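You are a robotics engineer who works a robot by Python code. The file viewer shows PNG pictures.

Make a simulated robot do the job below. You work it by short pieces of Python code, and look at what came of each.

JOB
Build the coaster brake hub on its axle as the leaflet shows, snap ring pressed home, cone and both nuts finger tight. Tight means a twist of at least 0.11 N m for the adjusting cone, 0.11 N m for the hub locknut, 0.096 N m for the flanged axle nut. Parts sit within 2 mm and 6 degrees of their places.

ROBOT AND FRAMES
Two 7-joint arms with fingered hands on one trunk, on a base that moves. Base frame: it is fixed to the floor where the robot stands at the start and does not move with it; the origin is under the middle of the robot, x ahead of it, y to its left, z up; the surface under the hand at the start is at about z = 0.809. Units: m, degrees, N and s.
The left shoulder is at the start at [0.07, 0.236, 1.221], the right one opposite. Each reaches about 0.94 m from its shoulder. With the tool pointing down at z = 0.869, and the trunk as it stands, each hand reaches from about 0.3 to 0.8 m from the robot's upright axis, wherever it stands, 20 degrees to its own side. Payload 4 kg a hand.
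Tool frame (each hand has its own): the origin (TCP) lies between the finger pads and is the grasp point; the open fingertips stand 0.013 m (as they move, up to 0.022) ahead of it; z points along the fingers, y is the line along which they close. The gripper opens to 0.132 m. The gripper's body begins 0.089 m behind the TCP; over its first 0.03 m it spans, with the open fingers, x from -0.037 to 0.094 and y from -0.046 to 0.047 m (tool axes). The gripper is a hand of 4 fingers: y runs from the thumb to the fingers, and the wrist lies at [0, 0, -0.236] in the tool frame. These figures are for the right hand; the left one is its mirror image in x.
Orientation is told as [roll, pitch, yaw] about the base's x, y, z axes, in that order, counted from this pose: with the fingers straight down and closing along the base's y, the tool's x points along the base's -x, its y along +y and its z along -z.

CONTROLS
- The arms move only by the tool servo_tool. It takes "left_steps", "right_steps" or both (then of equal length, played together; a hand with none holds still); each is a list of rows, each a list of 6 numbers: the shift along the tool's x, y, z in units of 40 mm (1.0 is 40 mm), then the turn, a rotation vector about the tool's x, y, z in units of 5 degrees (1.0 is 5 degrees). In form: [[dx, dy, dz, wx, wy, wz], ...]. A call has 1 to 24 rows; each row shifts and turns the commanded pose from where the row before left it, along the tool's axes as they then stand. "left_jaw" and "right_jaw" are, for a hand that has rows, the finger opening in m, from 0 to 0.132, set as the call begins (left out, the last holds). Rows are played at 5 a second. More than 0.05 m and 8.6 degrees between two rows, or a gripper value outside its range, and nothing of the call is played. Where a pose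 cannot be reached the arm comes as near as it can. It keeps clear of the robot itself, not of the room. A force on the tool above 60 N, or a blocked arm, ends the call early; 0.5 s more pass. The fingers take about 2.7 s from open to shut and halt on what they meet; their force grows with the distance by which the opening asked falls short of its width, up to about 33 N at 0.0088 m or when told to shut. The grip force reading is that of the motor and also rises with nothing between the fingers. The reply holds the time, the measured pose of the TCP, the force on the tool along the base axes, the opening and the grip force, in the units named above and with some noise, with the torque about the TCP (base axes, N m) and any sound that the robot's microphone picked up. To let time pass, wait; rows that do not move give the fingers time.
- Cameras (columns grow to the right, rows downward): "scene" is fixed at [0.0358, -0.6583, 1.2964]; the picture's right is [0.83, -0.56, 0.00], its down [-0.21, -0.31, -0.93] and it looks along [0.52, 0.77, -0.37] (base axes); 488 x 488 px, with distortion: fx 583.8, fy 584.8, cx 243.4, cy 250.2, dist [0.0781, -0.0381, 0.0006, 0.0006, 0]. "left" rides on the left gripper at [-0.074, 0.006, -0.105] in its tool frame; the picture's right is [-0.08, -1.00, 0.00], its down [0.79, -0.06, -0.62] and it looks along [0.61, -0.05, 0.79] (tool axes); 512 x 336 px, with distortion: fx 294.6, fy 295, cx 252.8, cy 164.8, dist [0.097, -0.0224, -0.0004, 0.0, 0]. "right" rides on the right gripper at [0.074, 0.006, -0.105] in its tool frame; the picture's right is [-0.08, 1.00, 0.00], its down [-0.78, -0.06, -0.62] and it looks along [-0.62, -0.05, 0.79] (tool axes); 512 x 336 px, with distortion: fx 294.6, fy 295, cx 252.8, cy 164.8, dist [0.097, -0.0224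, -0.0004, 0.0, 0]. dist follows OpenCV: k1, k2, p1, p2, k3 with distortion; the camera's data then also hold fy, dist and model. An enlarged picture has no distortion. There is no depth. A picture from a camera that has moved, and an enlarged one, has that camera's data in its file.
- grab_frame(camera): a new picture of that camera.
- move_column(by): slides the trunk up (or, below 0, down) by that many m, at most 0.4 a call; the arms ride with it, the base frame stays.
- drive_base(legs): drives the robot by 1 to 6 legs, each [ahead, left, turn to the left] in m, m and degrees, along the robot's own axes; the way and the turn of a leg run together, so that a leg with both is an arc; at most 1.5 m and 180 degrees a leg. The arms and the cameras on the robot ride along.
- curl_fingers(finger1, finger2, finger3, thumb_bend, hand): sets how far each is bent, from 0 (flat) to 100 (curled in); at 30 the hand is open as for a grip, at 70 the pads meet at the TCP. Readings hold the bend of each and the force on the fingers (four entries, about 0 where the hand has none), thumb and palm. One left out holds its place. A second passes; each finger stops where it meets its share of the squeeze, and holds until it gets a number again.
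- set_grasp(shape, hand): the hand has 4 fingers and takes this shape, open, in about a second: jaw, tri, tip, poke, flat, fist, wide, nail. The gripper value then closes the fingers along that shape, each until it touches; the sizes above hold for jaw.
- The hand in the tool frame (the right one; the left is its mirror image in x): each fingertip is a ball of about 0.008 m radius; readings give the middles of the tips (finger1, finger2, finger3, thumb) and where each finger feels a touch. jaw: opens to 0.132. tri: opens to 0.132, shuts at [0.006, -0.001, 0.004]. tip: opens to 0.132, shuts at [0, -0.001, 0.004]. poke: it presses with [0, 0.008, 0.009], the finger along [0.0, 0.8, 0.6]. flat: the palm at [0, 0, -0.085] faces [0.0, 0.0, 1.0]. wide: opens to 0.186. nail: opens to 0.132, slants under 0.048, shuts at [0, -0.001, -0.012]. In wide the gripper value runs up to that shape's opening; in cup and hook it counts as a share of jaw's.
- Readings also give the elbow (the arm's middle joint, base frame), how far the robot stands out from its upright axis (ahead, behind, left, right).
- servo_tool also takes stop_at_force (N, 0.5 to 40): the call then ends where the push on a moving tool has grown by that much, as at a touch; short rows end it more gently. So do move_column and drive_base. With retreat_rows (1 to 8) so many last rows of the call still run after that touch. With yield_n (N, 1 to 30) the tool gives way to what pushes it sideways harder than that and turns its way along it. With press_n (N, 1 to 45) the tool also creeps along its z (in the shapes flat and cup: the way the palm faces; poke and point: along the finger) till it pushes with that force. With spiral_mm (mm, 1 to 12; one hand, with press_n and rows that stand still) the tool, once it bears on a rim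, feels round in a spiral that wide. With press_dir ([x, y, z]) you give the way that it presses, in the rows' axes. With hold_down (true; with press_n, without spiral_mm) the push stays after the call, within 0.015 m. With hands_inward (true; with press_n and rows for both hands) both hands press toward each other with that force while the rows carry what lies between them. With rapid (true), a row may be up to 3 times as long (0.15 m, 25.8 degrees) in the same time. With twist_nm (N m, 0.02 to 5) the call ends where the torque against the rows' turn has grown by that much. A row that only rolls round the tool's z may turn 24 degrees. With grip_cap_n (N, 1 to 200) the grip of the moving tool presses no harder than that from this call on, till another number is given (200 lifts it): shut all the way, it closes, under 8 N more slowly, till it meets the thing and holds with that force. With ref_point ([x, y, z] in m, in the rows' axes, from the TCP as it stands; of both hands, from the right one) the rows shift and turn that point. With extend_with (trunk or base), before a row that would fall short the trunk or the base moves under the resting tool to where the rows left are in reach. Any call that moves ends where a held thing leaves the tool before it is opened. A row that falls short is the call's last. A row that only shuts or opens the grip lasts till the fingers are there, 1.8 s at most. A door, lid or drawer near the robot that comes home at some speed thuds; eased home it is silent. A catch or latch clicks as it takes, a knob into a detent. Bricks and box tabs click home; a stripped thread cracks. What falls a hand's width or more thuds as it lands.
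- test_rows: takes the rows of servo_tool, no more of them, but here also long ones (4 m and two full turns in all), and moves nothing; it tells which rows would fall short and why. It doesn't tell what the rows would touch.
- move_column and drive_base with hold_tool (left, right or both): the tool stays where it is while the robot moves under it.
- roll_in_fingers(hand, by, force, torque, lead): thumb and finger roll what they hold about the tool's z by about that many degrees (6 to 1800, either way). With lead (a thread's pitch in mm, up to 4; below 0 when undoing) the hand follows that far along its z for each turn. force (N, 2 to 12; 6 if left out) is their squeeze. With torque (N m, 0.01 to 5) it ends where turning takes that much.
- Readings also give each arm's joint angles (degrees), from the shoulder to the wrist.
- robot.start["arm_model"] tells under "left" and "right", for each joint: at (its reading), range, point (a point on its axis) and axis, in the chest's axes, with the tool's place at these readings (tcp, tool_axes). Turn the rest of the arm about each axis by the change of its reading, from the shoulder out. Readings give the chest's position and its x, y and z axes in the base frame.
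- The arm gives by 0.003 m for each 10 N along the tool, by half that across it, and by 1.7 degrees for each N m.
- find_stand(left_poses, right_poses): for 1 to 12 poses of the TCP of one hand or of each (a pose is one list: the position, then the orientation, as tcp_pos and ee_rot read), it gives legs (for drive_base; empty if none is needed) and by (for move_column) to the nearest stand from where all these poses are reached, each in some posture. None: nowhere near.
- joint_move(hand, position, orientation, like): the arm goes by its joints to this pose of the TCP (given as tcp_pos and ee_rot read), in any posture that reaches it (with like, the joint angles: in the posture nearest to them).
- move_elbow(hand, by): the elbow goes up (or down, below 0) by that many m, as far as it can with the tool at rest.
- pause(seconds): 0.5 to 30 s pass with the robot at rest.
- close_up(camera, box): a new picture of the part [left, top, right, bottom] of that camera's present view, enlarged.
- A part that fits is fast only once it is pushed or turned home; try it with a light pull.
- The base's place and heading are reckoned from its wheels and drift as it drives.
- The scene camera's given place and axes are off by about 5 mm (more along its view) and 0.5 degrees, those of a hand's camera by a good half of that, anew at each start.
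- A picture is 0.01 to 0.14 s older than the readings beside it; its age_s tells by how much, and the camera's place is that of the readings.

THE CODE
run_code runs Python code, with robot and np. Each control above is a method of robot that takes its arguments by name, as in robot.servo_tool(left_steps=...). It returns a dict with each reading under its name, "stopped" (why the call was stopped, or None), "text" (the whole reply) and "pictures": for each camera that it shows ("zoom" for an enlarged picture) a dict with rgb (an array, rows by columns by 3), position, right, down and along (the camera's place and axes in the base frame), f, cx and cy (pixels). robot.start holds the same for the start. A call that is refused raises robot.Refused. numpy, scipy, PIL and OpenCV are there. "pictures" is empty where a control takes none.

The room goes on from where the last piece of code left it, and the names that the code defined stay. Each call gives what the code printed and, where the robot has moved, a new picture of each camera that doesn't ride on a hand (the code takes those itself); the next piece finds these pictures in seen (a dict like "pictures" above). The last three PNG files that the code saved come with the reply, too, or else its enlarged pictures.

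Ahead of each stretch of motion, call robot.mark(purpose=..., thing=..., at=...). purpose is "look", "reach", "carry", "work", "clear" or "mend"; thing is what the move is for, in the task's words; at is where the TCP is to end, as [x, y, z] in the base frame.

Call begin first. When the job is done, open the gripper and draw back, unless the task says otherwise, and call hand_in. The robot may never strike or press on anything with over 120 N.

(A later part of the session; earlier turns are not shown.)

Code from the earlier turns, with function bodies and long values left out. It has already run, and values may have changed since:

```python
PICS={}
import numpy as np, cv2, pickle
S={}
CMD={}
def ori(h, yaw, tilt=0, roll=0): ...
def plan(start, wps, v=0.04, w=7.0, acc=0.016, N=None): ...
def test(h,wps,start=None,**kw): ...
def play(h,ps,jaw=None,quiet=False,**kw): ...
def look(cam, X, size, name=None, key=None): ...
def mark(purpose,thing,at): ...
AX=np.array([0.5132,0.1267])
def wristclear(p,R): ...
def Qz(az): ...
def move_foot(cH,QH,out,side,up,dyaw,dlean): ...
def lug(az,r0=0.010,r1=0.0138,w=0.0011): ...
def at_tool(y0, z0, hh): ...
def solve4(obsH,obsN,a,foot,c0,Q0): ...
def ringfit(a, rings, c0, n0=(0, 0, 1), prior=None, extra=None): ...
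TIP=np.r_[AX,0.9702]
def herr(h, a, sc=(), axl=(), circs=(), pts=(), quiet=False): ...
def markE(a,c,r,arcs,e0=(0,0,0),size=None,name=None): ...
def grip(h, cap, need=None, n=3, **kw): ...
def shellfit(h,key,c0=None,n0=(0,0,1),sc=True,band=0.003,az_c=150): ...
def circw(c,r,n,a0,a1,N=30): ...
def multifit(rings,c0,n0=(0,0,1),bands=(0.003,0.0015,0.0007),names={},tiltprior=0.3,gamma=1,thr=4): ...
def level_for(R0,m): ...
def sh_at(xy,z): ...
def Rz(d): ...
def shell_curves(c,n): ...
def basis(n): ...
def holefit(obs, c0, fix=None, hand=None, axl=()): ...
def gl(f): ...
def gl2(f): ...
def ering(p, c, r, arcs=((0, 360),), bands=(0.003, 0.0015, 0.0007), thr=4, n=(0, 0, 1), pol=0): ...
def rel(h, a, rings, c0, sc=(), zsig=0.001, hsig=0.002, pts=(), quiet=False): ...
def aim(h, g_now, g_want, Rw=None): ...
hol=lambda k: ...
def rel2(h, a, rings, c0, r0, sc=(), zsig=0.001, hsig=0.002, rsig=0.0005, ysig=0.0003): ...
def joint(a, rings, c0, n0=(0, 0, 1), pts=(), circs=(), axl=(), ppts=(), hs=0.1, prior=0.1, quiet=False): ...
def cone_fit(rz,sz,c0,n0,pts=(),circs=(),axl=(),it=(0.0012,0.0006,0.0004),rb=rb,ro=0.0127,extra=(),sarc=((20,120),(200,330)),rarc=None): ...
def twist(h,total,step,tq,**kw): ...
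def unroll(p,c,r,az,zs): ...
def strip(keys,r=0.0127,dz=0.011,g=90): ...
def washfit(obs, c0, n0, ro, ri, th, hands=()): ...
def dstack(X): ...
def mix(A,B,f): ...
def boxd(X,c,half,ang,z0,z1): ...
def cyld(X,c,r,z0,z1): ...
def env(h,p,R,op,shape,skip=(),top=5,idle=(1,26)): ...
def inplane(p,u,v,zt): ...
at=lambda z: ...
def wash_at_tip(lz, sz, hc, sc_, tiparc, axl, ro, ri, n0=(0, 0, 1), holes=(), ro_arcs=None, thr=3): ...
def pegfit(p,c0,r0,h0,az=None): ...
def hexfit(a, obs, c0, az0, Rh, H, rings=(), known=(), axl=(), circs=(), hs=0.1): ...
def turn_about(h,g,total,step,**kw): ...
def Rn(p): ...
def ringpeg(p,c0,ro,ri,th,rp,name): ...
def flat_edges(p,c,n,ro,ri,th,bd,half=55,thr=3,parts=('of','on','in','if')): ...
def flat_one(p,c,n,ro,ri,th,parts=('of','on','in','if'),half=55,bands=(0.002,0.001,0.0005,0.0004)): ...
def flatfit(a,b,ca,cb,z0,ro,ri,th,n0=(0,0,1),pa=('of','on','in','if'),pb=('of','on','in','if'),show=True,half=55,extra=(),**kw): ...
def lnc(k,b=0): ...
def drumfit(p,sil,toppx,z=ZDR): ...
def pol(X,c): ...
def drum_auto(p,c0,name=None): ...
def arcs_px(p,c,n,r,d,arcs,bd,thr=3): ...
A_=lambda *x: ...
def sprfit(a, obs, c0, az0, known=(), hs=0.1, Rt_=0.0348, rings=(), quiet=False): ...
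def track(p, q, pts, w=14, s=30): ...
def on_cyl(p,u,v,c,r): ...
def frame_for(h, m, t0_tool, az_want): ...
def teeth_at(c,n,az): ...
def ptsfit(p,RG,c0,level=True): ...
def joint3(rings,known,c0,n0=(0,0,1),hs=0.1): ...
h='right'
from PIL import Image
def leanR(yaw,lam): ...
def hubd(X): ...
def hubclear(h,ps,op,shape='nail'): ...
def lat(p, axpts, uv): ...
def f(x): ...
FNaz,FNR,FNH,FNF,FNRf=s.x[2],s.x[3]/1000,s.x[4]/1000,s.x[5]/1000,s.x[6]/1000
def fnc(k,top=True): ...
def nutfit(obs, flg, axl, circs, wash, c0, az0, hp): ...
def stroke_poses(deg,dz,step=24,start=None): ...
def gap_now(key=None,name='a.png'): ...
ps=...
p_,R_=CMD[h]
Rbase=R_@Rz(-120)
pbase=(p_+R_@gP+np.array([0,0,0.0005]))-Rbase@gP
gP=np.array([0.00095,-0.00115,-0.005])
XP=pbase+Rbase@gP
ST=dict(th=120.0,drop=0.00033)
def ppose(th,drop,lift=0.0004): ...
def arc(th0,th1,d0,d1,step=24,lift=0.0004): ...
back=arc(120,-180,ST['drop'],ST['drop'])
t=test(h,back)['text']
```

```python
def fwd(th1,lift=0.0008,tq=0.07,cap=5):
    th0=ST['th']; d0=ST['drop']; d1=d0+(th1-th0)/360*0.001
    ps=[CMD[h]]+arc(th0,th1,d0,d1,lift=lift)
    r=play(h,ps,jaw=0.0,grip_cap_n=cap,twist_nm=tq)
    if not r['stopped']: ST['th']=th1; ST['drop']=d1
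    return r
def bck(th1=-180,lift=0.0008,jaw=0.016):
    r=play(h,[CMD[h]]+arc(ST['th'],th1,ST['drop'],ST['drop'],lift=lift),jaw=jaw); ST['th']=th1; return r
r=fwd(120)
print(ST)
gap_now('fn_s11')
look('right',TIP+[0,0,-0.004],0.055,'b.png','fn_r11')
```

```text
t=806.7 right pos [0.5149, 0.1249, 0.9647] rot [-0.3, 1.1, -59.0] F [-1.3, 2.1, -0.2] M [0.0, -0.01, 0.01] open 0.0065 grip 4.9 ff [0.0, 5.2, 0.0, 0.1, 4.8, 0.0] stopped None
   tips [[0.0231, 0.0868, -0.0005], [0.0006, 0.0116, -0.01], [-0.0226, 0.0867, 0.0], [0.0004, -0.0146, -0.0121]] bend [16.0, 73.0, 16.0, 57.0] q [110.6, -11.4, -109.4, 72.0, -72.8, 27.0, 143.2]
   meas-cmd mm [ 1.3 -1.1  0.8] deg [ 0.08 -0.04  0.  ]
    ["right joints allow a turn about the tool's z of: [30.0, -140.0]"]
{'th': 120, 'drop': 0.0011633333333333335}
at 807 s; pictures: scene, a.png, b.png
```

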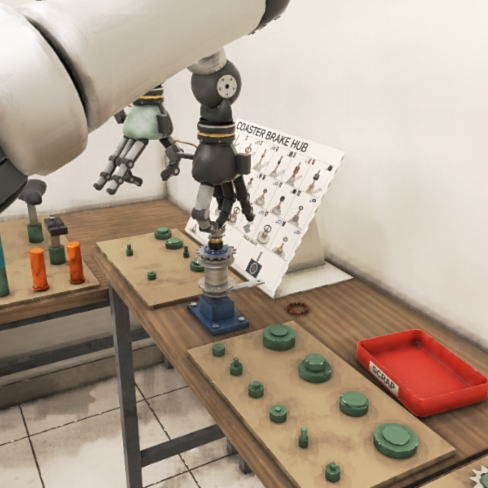

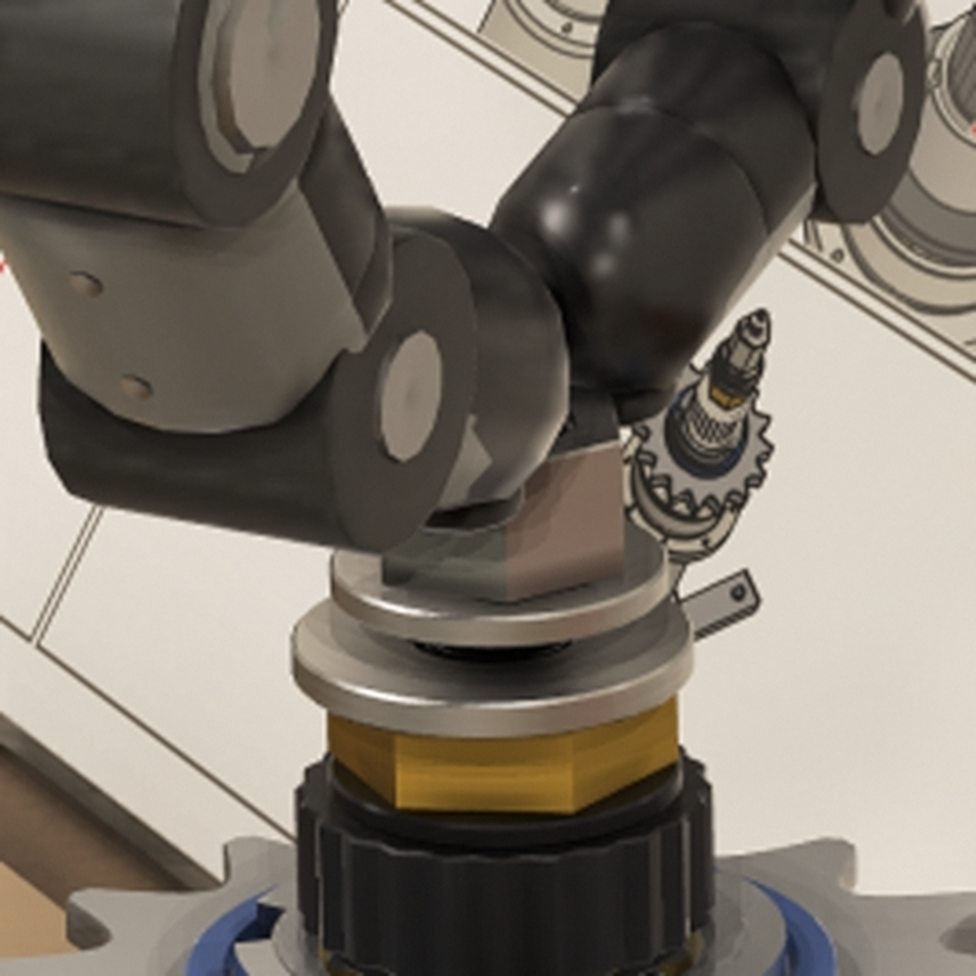

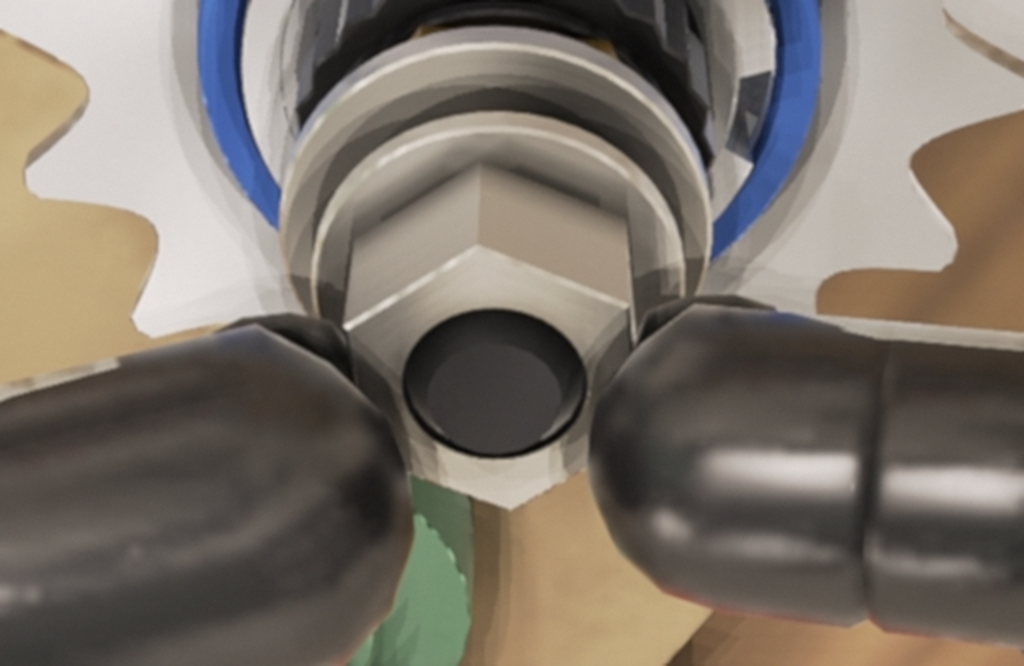

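```python
p=PICS['fn_s11']
zf=on_cyl(p,500,646,AX,FNRf); zw=on_cyl(p,495,700,AX+[-0.00045,0.00035],0.0125); print(zf,zw)
for i in range(2):
    bck(); r=fwd(120,lift=0.0007)
    if r['stopped']: break
print(ST)
gap_now('fn_s12')
look('right',TIP+[0,0,-0.004],0.055,'b.png','fn_r12')
```

```text
(238.5, 0.9583) (239.4, 0.9555)
t=811.0 right pos [0.5143, 0.1247, 0.9631] rot [-1.1, 0.2, -119.0] F [0.3, -0.3, 0.4] M [0.0, 0.01, 0.0] open 0.0156 grip 0.2 ff [0.0, 0.0, 0.0, 0.0, 0.1, 0.0] stopped None
   tips [[0.0229, 0.0978, -0.0077], [0.0005, 0.0157, -0.0113], [-0.0229, 0.1018, -0.0121], [-0.0005, -0.018, -0.0121]] bend [5.0, 71.0, 1.0, 55.0] q [121.9, -15.1, -125.6, 78.3, -50.3, 39.1, -143.5]
   meas-cmd mm [ 1.6 -0.1 -0.8] deg [ 0. -0.  0.]
    ["right joints allow a turn about the tool's z of: [330.0, -30.0]"]
t=815.0 right pos [0.5143, 0.1261, 0.964] rot [-0.6, 0.9, -59.3] F [-2.0, -2.5, 2.3] M [0.0, -0.01, 0.02] open 0.0078 grip 5.0 ff [0.0, 5.0, 0.0, 0.1, 7.2, 0.1] stopped None
   tips [[0.0223, 0.0837, 0.001], [0.0004, 0.0105, -0.0111], [-0.0231, 0.0832, 0.0009], [0.0009, -0.0151, -0.0121]] bend [22.0, 73.0, 22.0, 57.0] q [110.3, -11.9, -109.7, 71.1, -73.0, 27.3, 143.1]
   meas-cmd mm [0.7 0.1 1. ] deg [-0.25  0.11 -0.29]
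    ["right joints allow a turn about the tool's z of: [30.0, -140.0]"]
t=819.5 right pos [0.5147, 0.1245, 0.9629] rot [-1.2, 0.0, -118.9] F [0.0, -0.4, 0.9] M [0.01, 0.0, -0.01] open 0.0165 grip 0.0 ff [0.1, 0.0, 0.1, 0.0, 0.0, 0.1] stopped None
   tips [[0.0232, 0.1018, -0.0123], [-0.0002, 0.0167, -0.011], [-0.0229, 0.0965, -0.0077], [0.0004, -0.0179, -0.0129]] bend [2.0, 71.0, 5.0, 55.0] q [122.2, -15.3, -126.4, 78.5, -48.9, 39.4, -142.7]
   meas-cmd mm [ 2.  -0.3 -0.2] deg [-0.13  0.18  0.1 ]
    ["right joints allow a turn about the tool's z of: [330.0, -30.0]"]
t=823.5 right pos [0.5142, 0.1267, 0.9621] rot [-0.5, 1.0, -59.5] F [0.1, -2.9, -0.1] M [0.0, 0.03, 0.04] open 0.008 grip 5.0 ff [0.0, 3.8, 0.0, 0.1, 5.4, 0.1] stopped None
   tips [[0.0233, 0.0818, 0.0008], [-0.0003, 0.0107, -0.0105], [-0.0234, 0.091, -0.0029], [0.0003, -0.0161, -0.012]] bend [22.0, 73.0, 12.0, 56.0] q [109.5, -11.8, -108.8, 71.0, -73.8, 26.2, 142.8]
   meas-cmd mm [ 0.6  0.7 -0. ] deg [-0.11  0.08 -0.5 ]
    ["right joints allow a turn about the tool's z of: [30.0, -140.0]"]
{'th': 120, 'drop': 0.0028300000000000005}
at 824 s; pictures: scene, a.png, b.png
```

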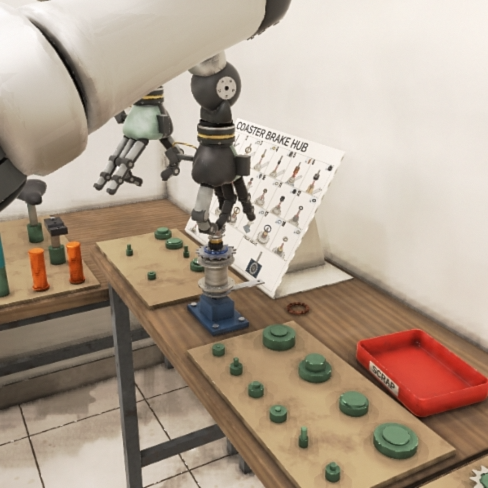

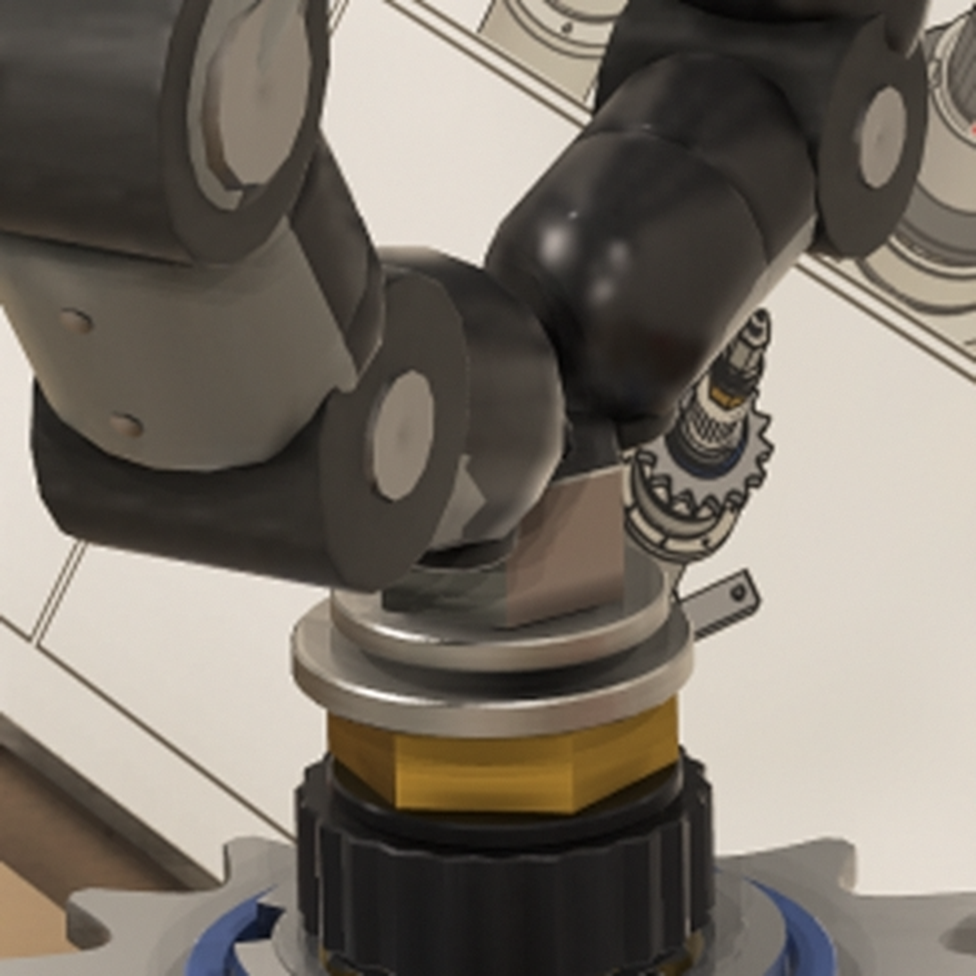

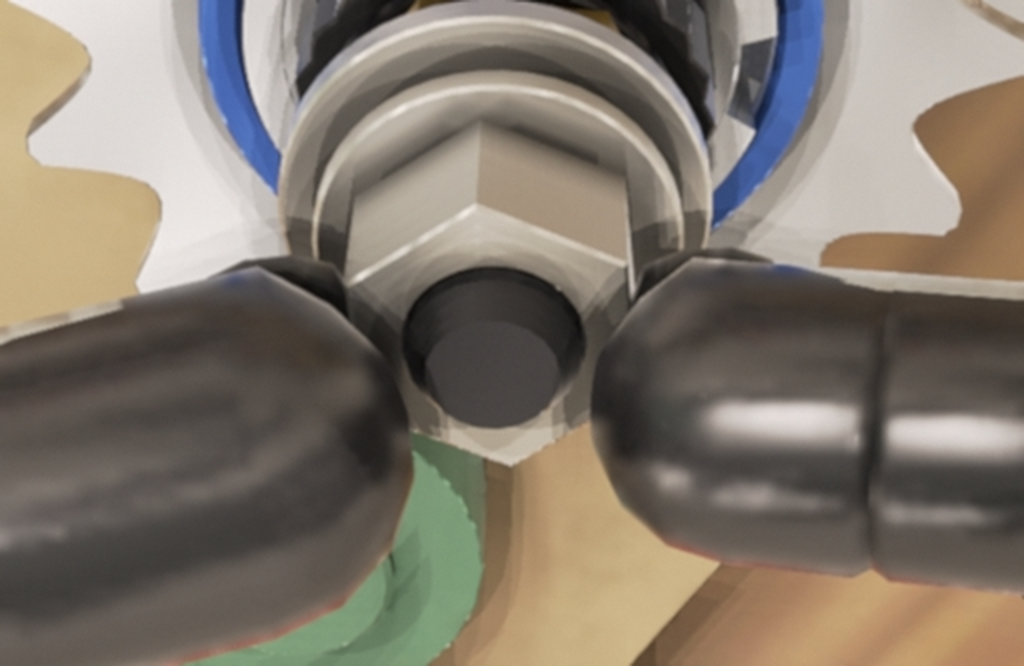

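```python
bck(); r=fwd(120,lift=0.0009)
print(ST)
gap_now('fn_s13')
look('left',TIP+[0,0,-0.010],0.05,'b.png','fn_l13')
look('right',TIP+[0,0,-0.004],0.055,'c.png','fn_r13')
```

```text
t=827.9 right pos [0.5136, 0.1233, 0.962] rot [-1.1, 0.1, -118.8] F [-0.3, 0.0, 0.1] M [-0.04, 0.02, 0.0] open 0.0153 grip 0.1 ff [0.0, 0.0, 0.0, 0.0, 0.0, 0.0] stopped None
   tips [[0.0232, 0.1023, -0.0117], [-0.0004, 0.0161, -0.0114], [-0.0239, 0.1028, -0.0121], [0.0003, -0.0165, -0.012]] bend [1.0, 71.0, 1.0, 55.0] q [123.2, -15.9, -127.9, 79.0, -46.4, 40.1, -141.2]
   meas-cmd mm [ 0.9 -1.5 -0.2] deg [-0.09  0.05  0.2 ]
    ["right joints allow a turn about the tool's z of: [330.0, -30.0]"]
t=832.0 right pos [0.5143, 0.1269, 0.9607] rot [-0.4, 1.0, -59.3] F [-1.7, -2.3, 2.5] M [0.02, 0.02, -0.01] open 0.0078 grip 5.4 ff [0.0, 4.7, 0.0, 0.0, 7.5, 0.1] stopped None
   tips [[0.0218, 0.0831, 0.0012], [-0.0002, 0.0114, -0.0109], [-0.0232, 0.0838, 0.0007], [-0.0003, -0.0149, -0.0117]] bend [21.0, 73.0, 21.0, 57.0] q [110.2, -11.9, -109.9, 71.4, -72.5, 27.1, 143.4]
   meas-cmd mm [ 0.7  0.9 -0.8] deg [-0.06 -0.01 -0.3 ]
    ["right joints allow a turn about the tool's z of: [30.0, -130.0]"]
{'th': 120, 'drop': 0.003663333333333334}
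at 832 s; pictures: scene, a.png, b.png, c.png
```

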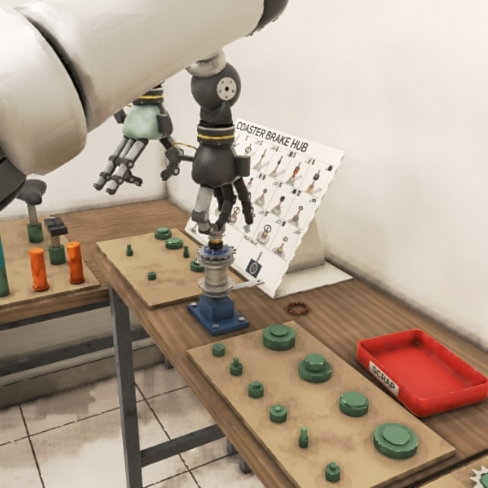

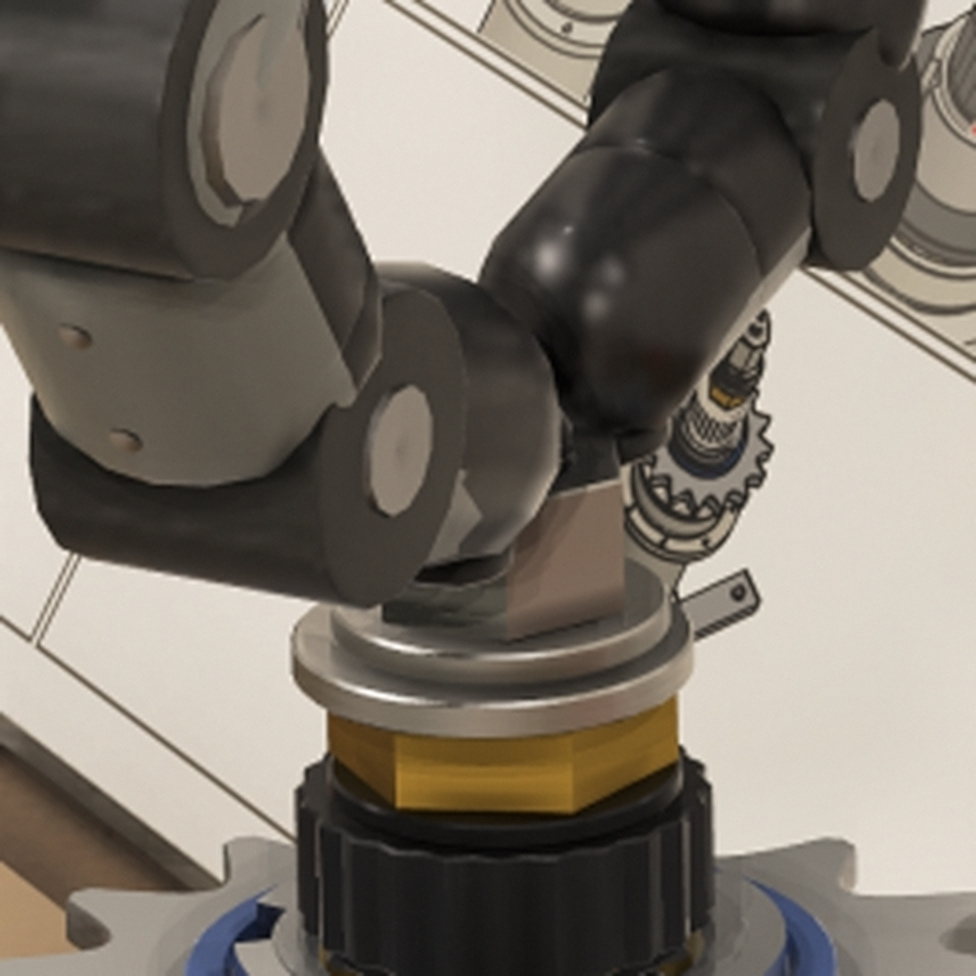

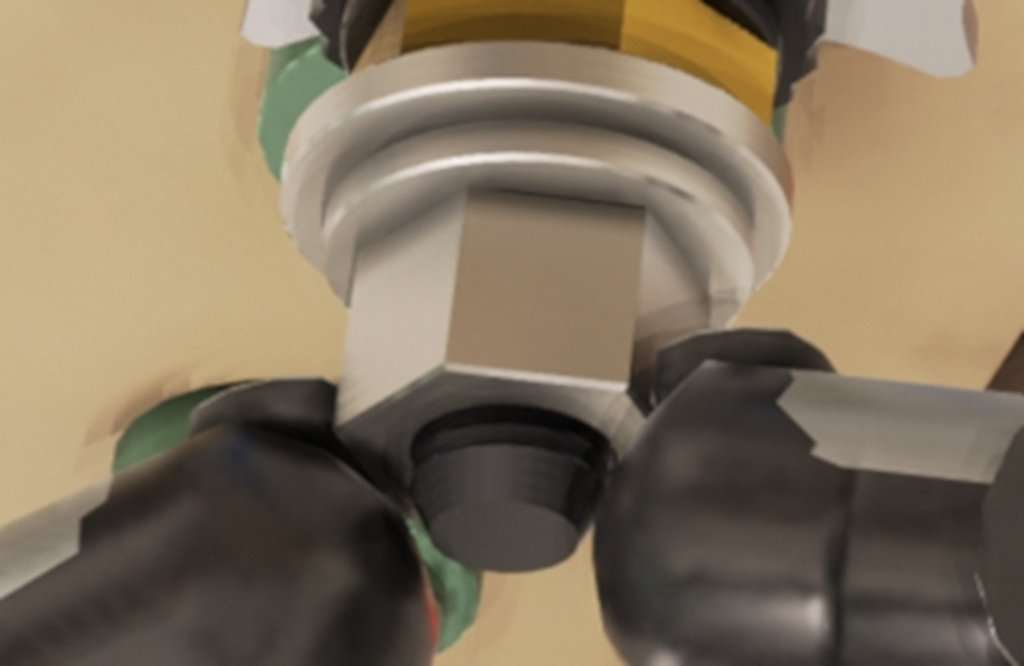

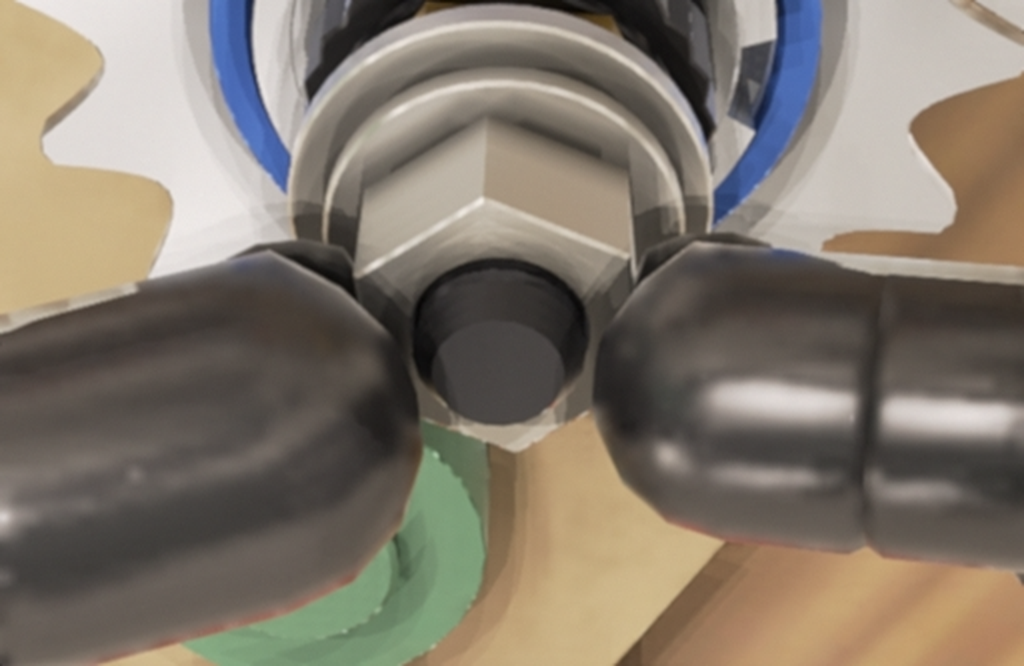

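```python
bck(lift=0.0009)
d0=ST['drop']; ths=[-170,-152,-132,-114,-100]+[-100+8*i for i in range(1,19)]
ps=[CMD[h]]+[ppose(t,d0+(t+180)/360*0.001,0.0009) for t in ths]
print(len(ps))
r=play(h,ps,jaw=0.0,grip_cap_n=15,twist_nm=0.07)
print(r['right_moment'],r.get('right_touch'))
gap_now('fn_s14')
look('right',TIP+[0,0,-0.004],0.055,'b.png','fn_r14')
look('left',TIP+[0,0,-0.010],0.05,'c.png','fn_l14')
```

```text
t=836.2 right pos [0.5139, 0.125, 0.9623] rot [-1.1, 0.3, -118.8] F [0.8, -0.3, -0.3] M [0.01, 0.01, -0.01] open 0.0156 grip 0.1 ff [0.1, 0.0, 0.0, 0.0, 0.1, 0.0] stopped None
   tips [[0.0231, 0.1018, -0.0119], [0.0003, 0.016, -0.0103], [-0.0235, 0.1003, -0.01], [0.0002, -0.0187, -0.0124]] bend [1.0, 71.0, 3.0, 55.0] q [122.2, -15.2, -126.6, 78.8, -48.3, 39.3, -142.4]
   meas-cmd mm [1.2 0.2 0.8] deg [ 0.09 -0.05  0.2 ]
    ["right joints allow a turn about the tool's z of: [330.0, -30.0]"]
24
t=839.6 right pos [0.5106, 0.1265, 0.9615] rot [0.4, -1.0, 131.0] F [0.7, -2.6, 0.2] M [-0.05, -0.01, -0.18] open 0.0054 grip 14.7 ff [0.0, 15.4, 0.1, 0.0, 13.2, 0.0] stopped stopped in row 12 (right hand): the torque grew by the amount asked; the commanded pose is now the measured one
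   tips [[0.0229, 0.0778, 0.0035], [0.0002, 0.0112, -0.0099], [-0.0233, 0.0828, 0.0023], [0.0, -0.0154, -0.0124]] bend [27.0, 73.0, 21.0, 57.0] q [110.5, -11.7, -110.0, 72.4, -72.2, 27.1, -46.3]
   meas-cmd mm [0. 0. 0.] deg [0. 0. 0.]
    ["right joints allow a turn about the tool's z of: [220.0, -140.0]", 'stopped in row 12 (right hand): the torque grew by the amount asked; the commanded pose is now the measured one']
[-0.05, -0.01, -0.18] [None, [0.0032, 0.0073, -0.0023], None, [-0.0027, -0.0082, -0.0031]]
at 840 s; pictures: scene, a.png, b.png, c.png
```

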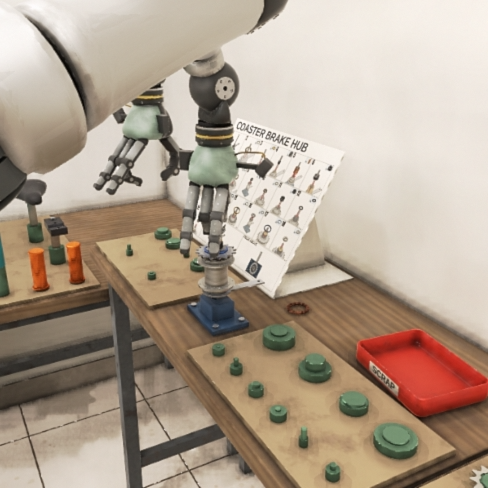

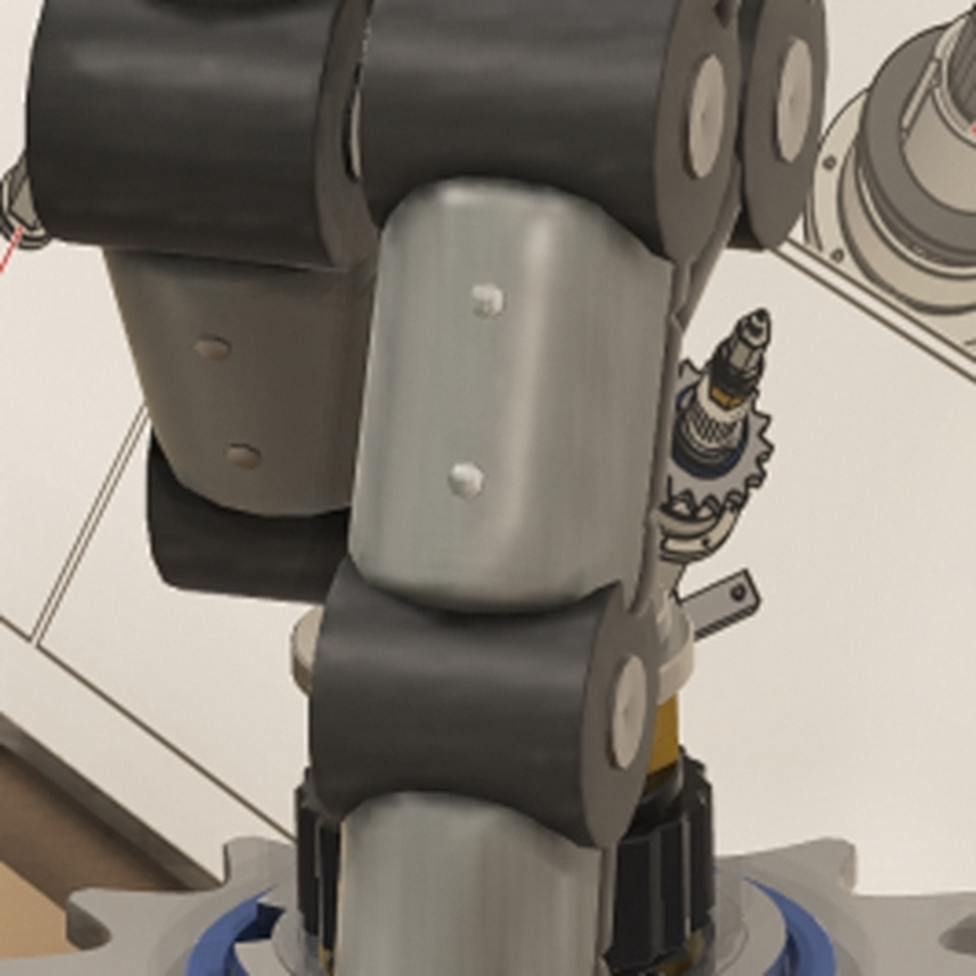

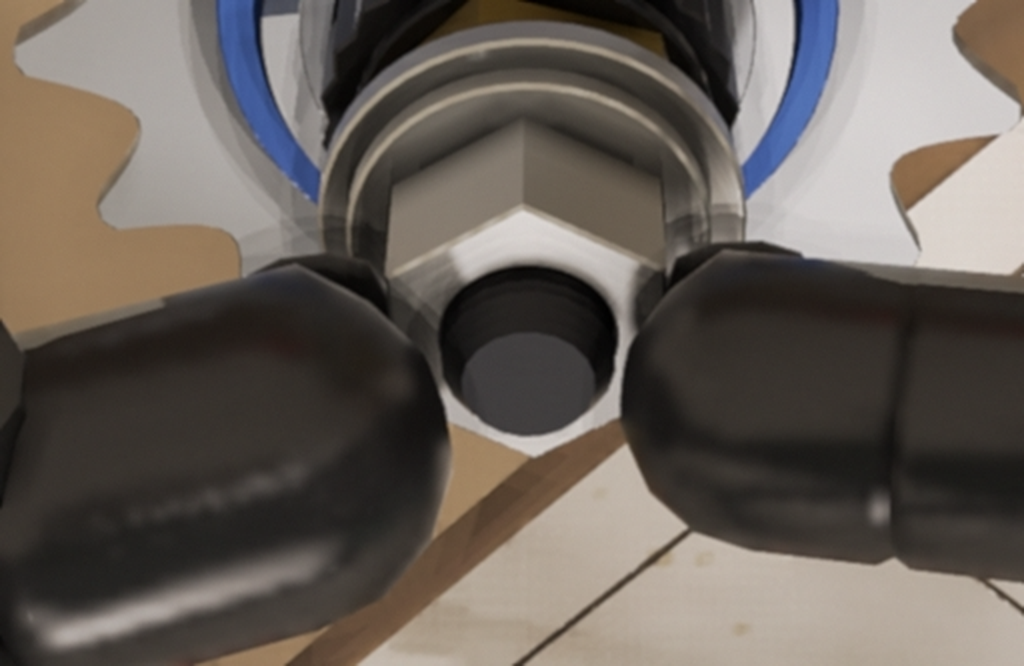

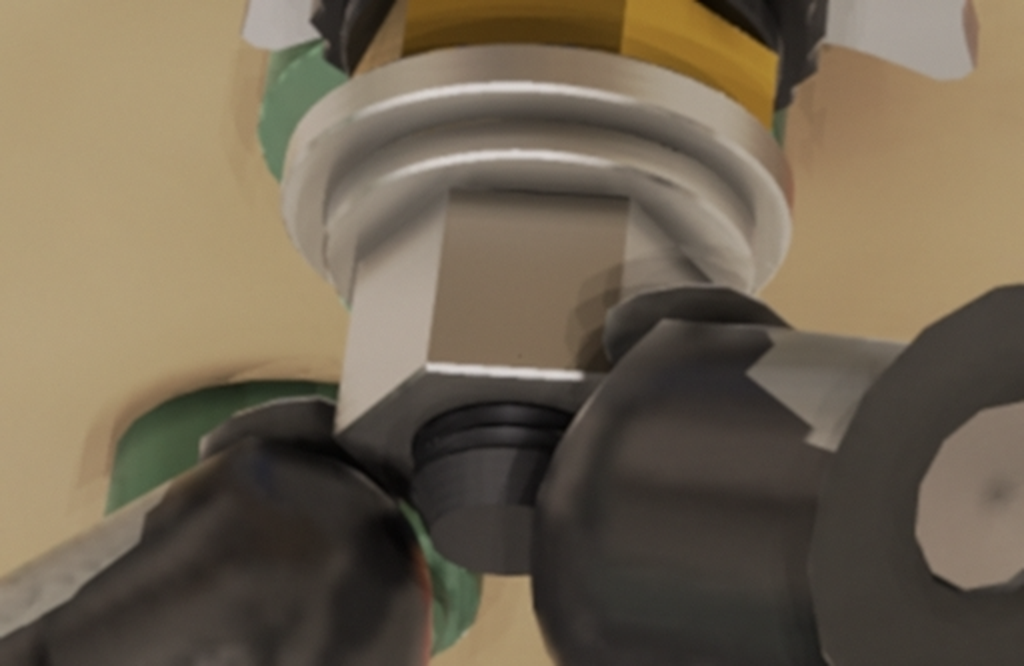

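```python
r=turn_about(h,gP,6,2)
print(r['right_moment'],r.get('right_touch'),r.get('heard'))
look('left',TIP+[0,0,-0.010],0.05,'c.png','fn_l15')
look('right',TIP+[0,0,-0.004],0.055,'b.png','fn_r15')
```

```text
t=840.4 right pos [0.5103, 0.1267, 0.9616] rot [0.8, -1.1, 126.0] F [-0.8, -1.9, 0.2] M [0.0, 0.0, 0.19] open 0.0053 grip 15.1 ff [0.0, 14.0, 0.0, 0.1, 12.7, 0.0] stopped None
   tips [[0.0229, 0.0778, 0.0035], [0.0002, 0.0112, -0.0099], [-0.0233, 0.0828, 0.0023], [0.0, -0.0154, -0.0124]] bend [27.0, 73.0, 21.0, 57.0] q [112.1, -12.0, -111.9, 73.1, -69.9, 29.3, -39.9]
   meas-cmd mm [-0.3  0.   0.1] deg [-0.05  0.33  1.01]
    ["right joints allow a turn about the tool's z of: [220.0, -130.0]"]
[0.0, 0.0, 0.19] [None, [-0.0023, 0.0072, -0.0029], None, [0.0057, -0.01, -0.0018]] None
at 840 s; pictures: scene, c.png, b.png
```

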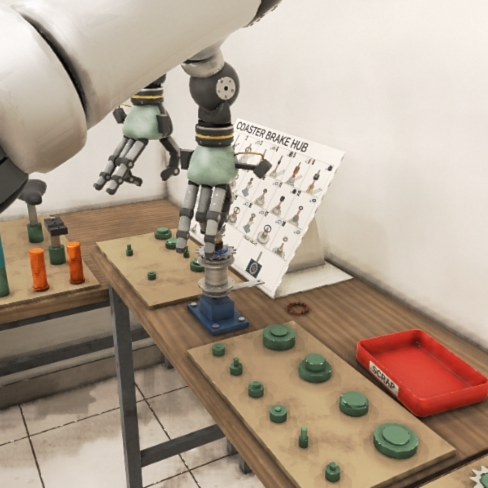

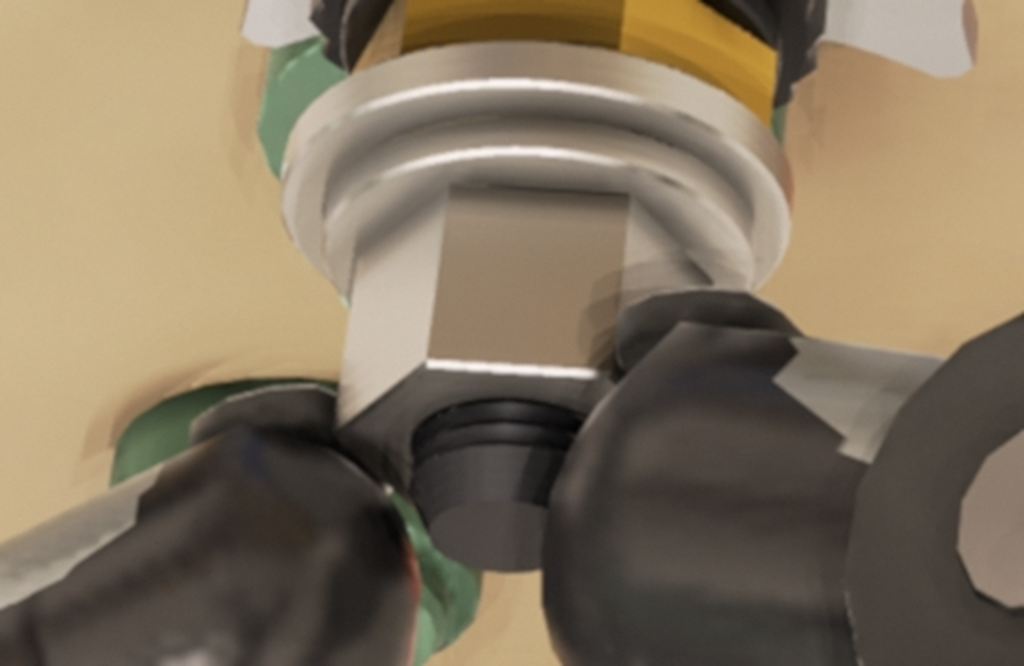

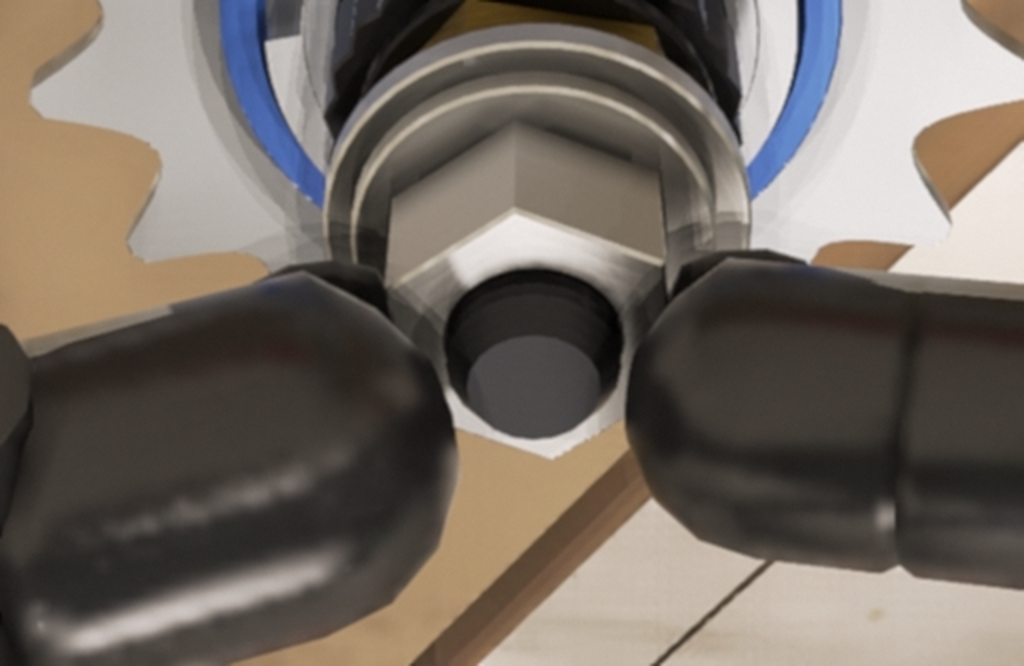

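```python
p_,R_=CMD[h]
Rpk=ori(h,70,0); ppk=np.array([0.44,-0.10,1.04])
W=[(p_+[0,0,0.06],R_,0.025),(ppk,Rpk)]
ps=plan((p_,R_),W,v=0.04,w=7.0,acc=0.012)
print(len(ps),hubclear(h,ps,0.045))
assert 'every row is in reach' in test(h,[(w[0],w[1]) for w in W])['text']
mark('clear','flanged axle nut',ppk)
r=play(h,[(p_,R_)]+ps,jaw=0.045)
look('scene',np.array([AX[0],AX[1],0.945]),0.08,'a.png','fin_s1')
look('scene',np.array([AX[0]+0.01,AX[1],0.89]),0.20,'b.png','fin_s2')
look('left',np.array([AX[0],AX[1],0.92]),0.17,'c.png','fin_l1')
```

```text
13 [(69, 18), (89, 32), (114, 51), (122, 57), (129, 65), (141, 83), (157, 106), (175, 134), (195, 162), (217, 186), (234, 199), (245, 206), (251, 210)]
every row is in reach
right fingertips at the last pose, as now bent (base frame): [[0.363, -0.098, 1.037], [0.432, -0.098, 1.05], [0.373, -0.052, 1.038], [0.458, -0.107, 1.052]]
t=845.0 right pos [0.4434, -0.1027, 1.0396] rot [0.0, -0.3, 70.7] F [0.7, 0.1, 0.0] M [-0.02, -0.01, -0.01] open 0.0421 grip 0.1 ff [0.0, 0.1, 0.0, 0.0, 0.0, 0.0] stopped None
   tips [[0.0229, 0.1033, -0.0124], [0.0, 0.0301, -0.0101], [-0.0225, 0.0974, -0.0081], [0.0001, -0.0318, -0.0122]] bend [1.0, 60.0, 5.0, 42.0] q [128.4, 27.4, -112.0, 118.9, -70.3, 27.6, 19.3]
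   meas-cmd mm [ 3.4 -2.7 -0.4] deg [ 0.28 -0.1   0.7 ]
    ["right joints allow a turn about the tool's z of: [150.0, -200.0]"]
at 845 s; pictures: scene, a.png, b.png, c.png
```

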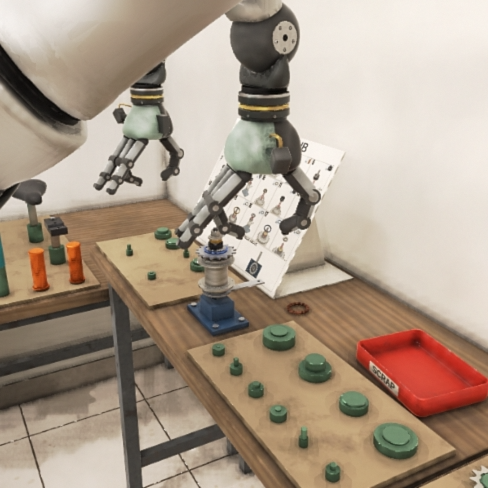

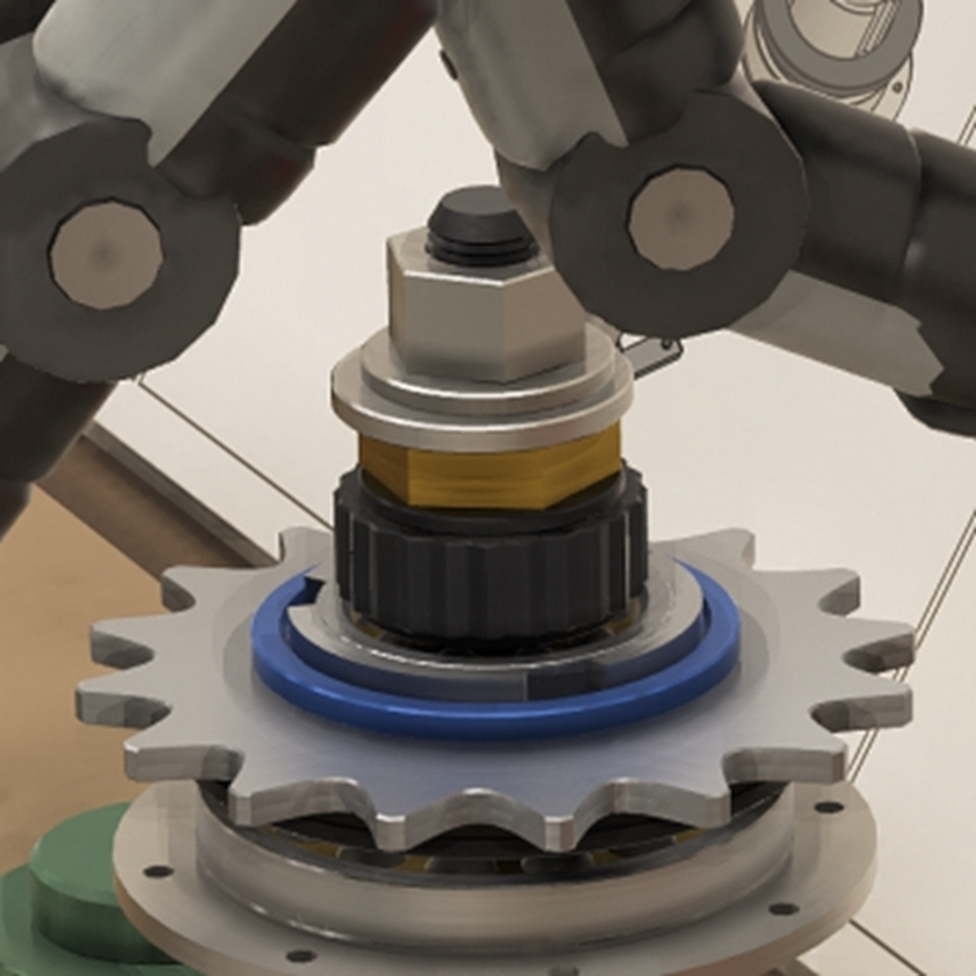

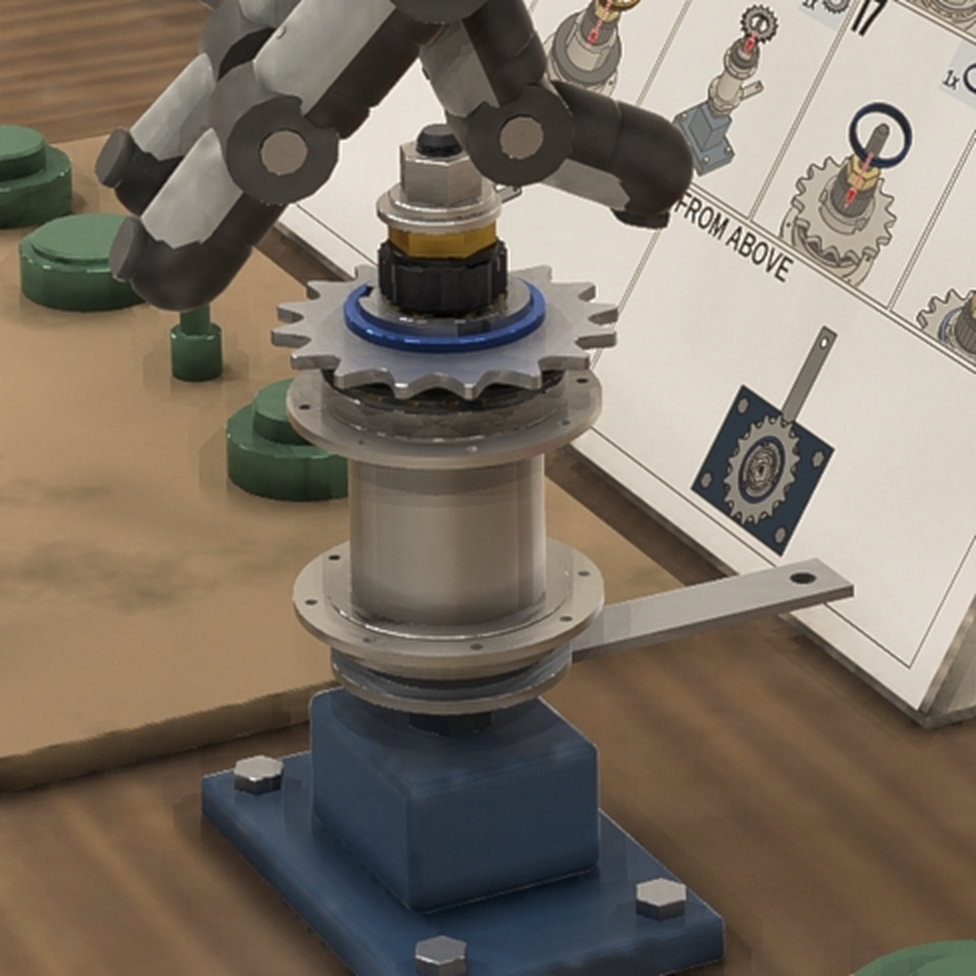

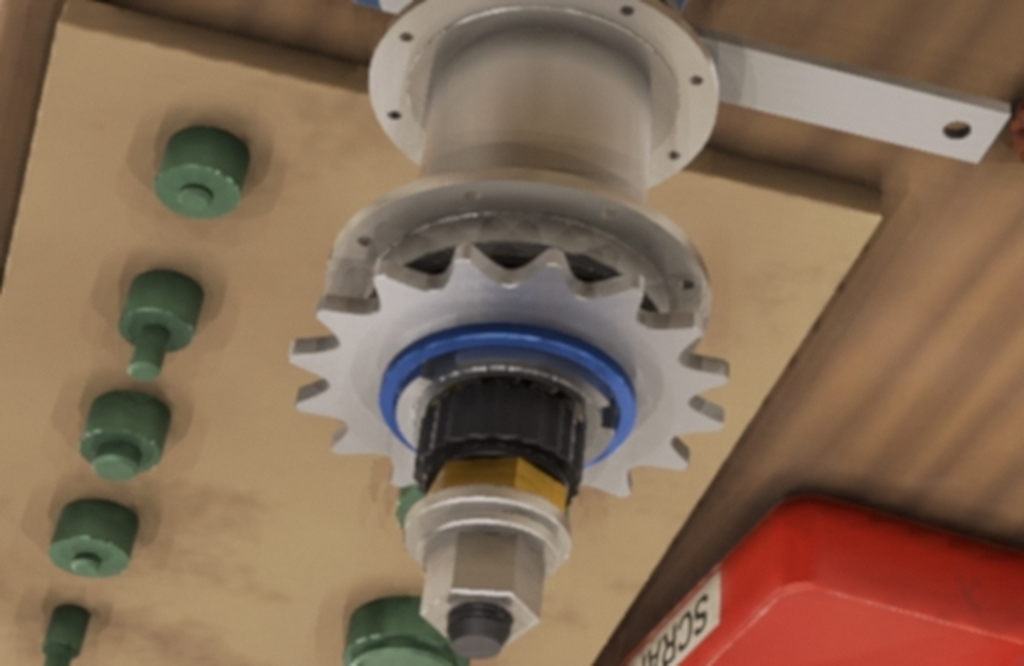

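```python
look('scene',np.array([AX[0],AX[1],0.935]),0.08,'a.png','fin_s3')
for k in ['pr_s2','pr_s5','fin_s3']:
    im=PICS[k]['rgb'].astype(float); out=[]
    for u in (200,235,300):
        col=im[280:330,u-4:u+4].mean(1); b=(col[:,2]-col[:,0])/(col.sum(1)+1); idx=np.where(b>0.30)[0]
        out.append((int(280+idx.min()),int(280+idx.max())) if len(idx) else None)
    print(k,out)
look('left',TIP+[0,0,-0.016],0.05,'b.png','fin_l2')
now=robot.grab_frame(camera='scene')['pictures']['scene']['rgb']; st=robot.start['pictures']['scene']['rgb']
Image.fromarray(np.hstack([st,now])).resize((1464,732),Image.BICUBIC).save('c.png')
```

```text
pr_s2 [(305, 314), (308, 317), (303, 311)]
pr_s5 [(301, 311), (304, 314), (300, 309)]
fin_s3 [(297, 311), (299, 314), (299, 309)]
at 845 s; pictures: a.png, b.png, c.png
```

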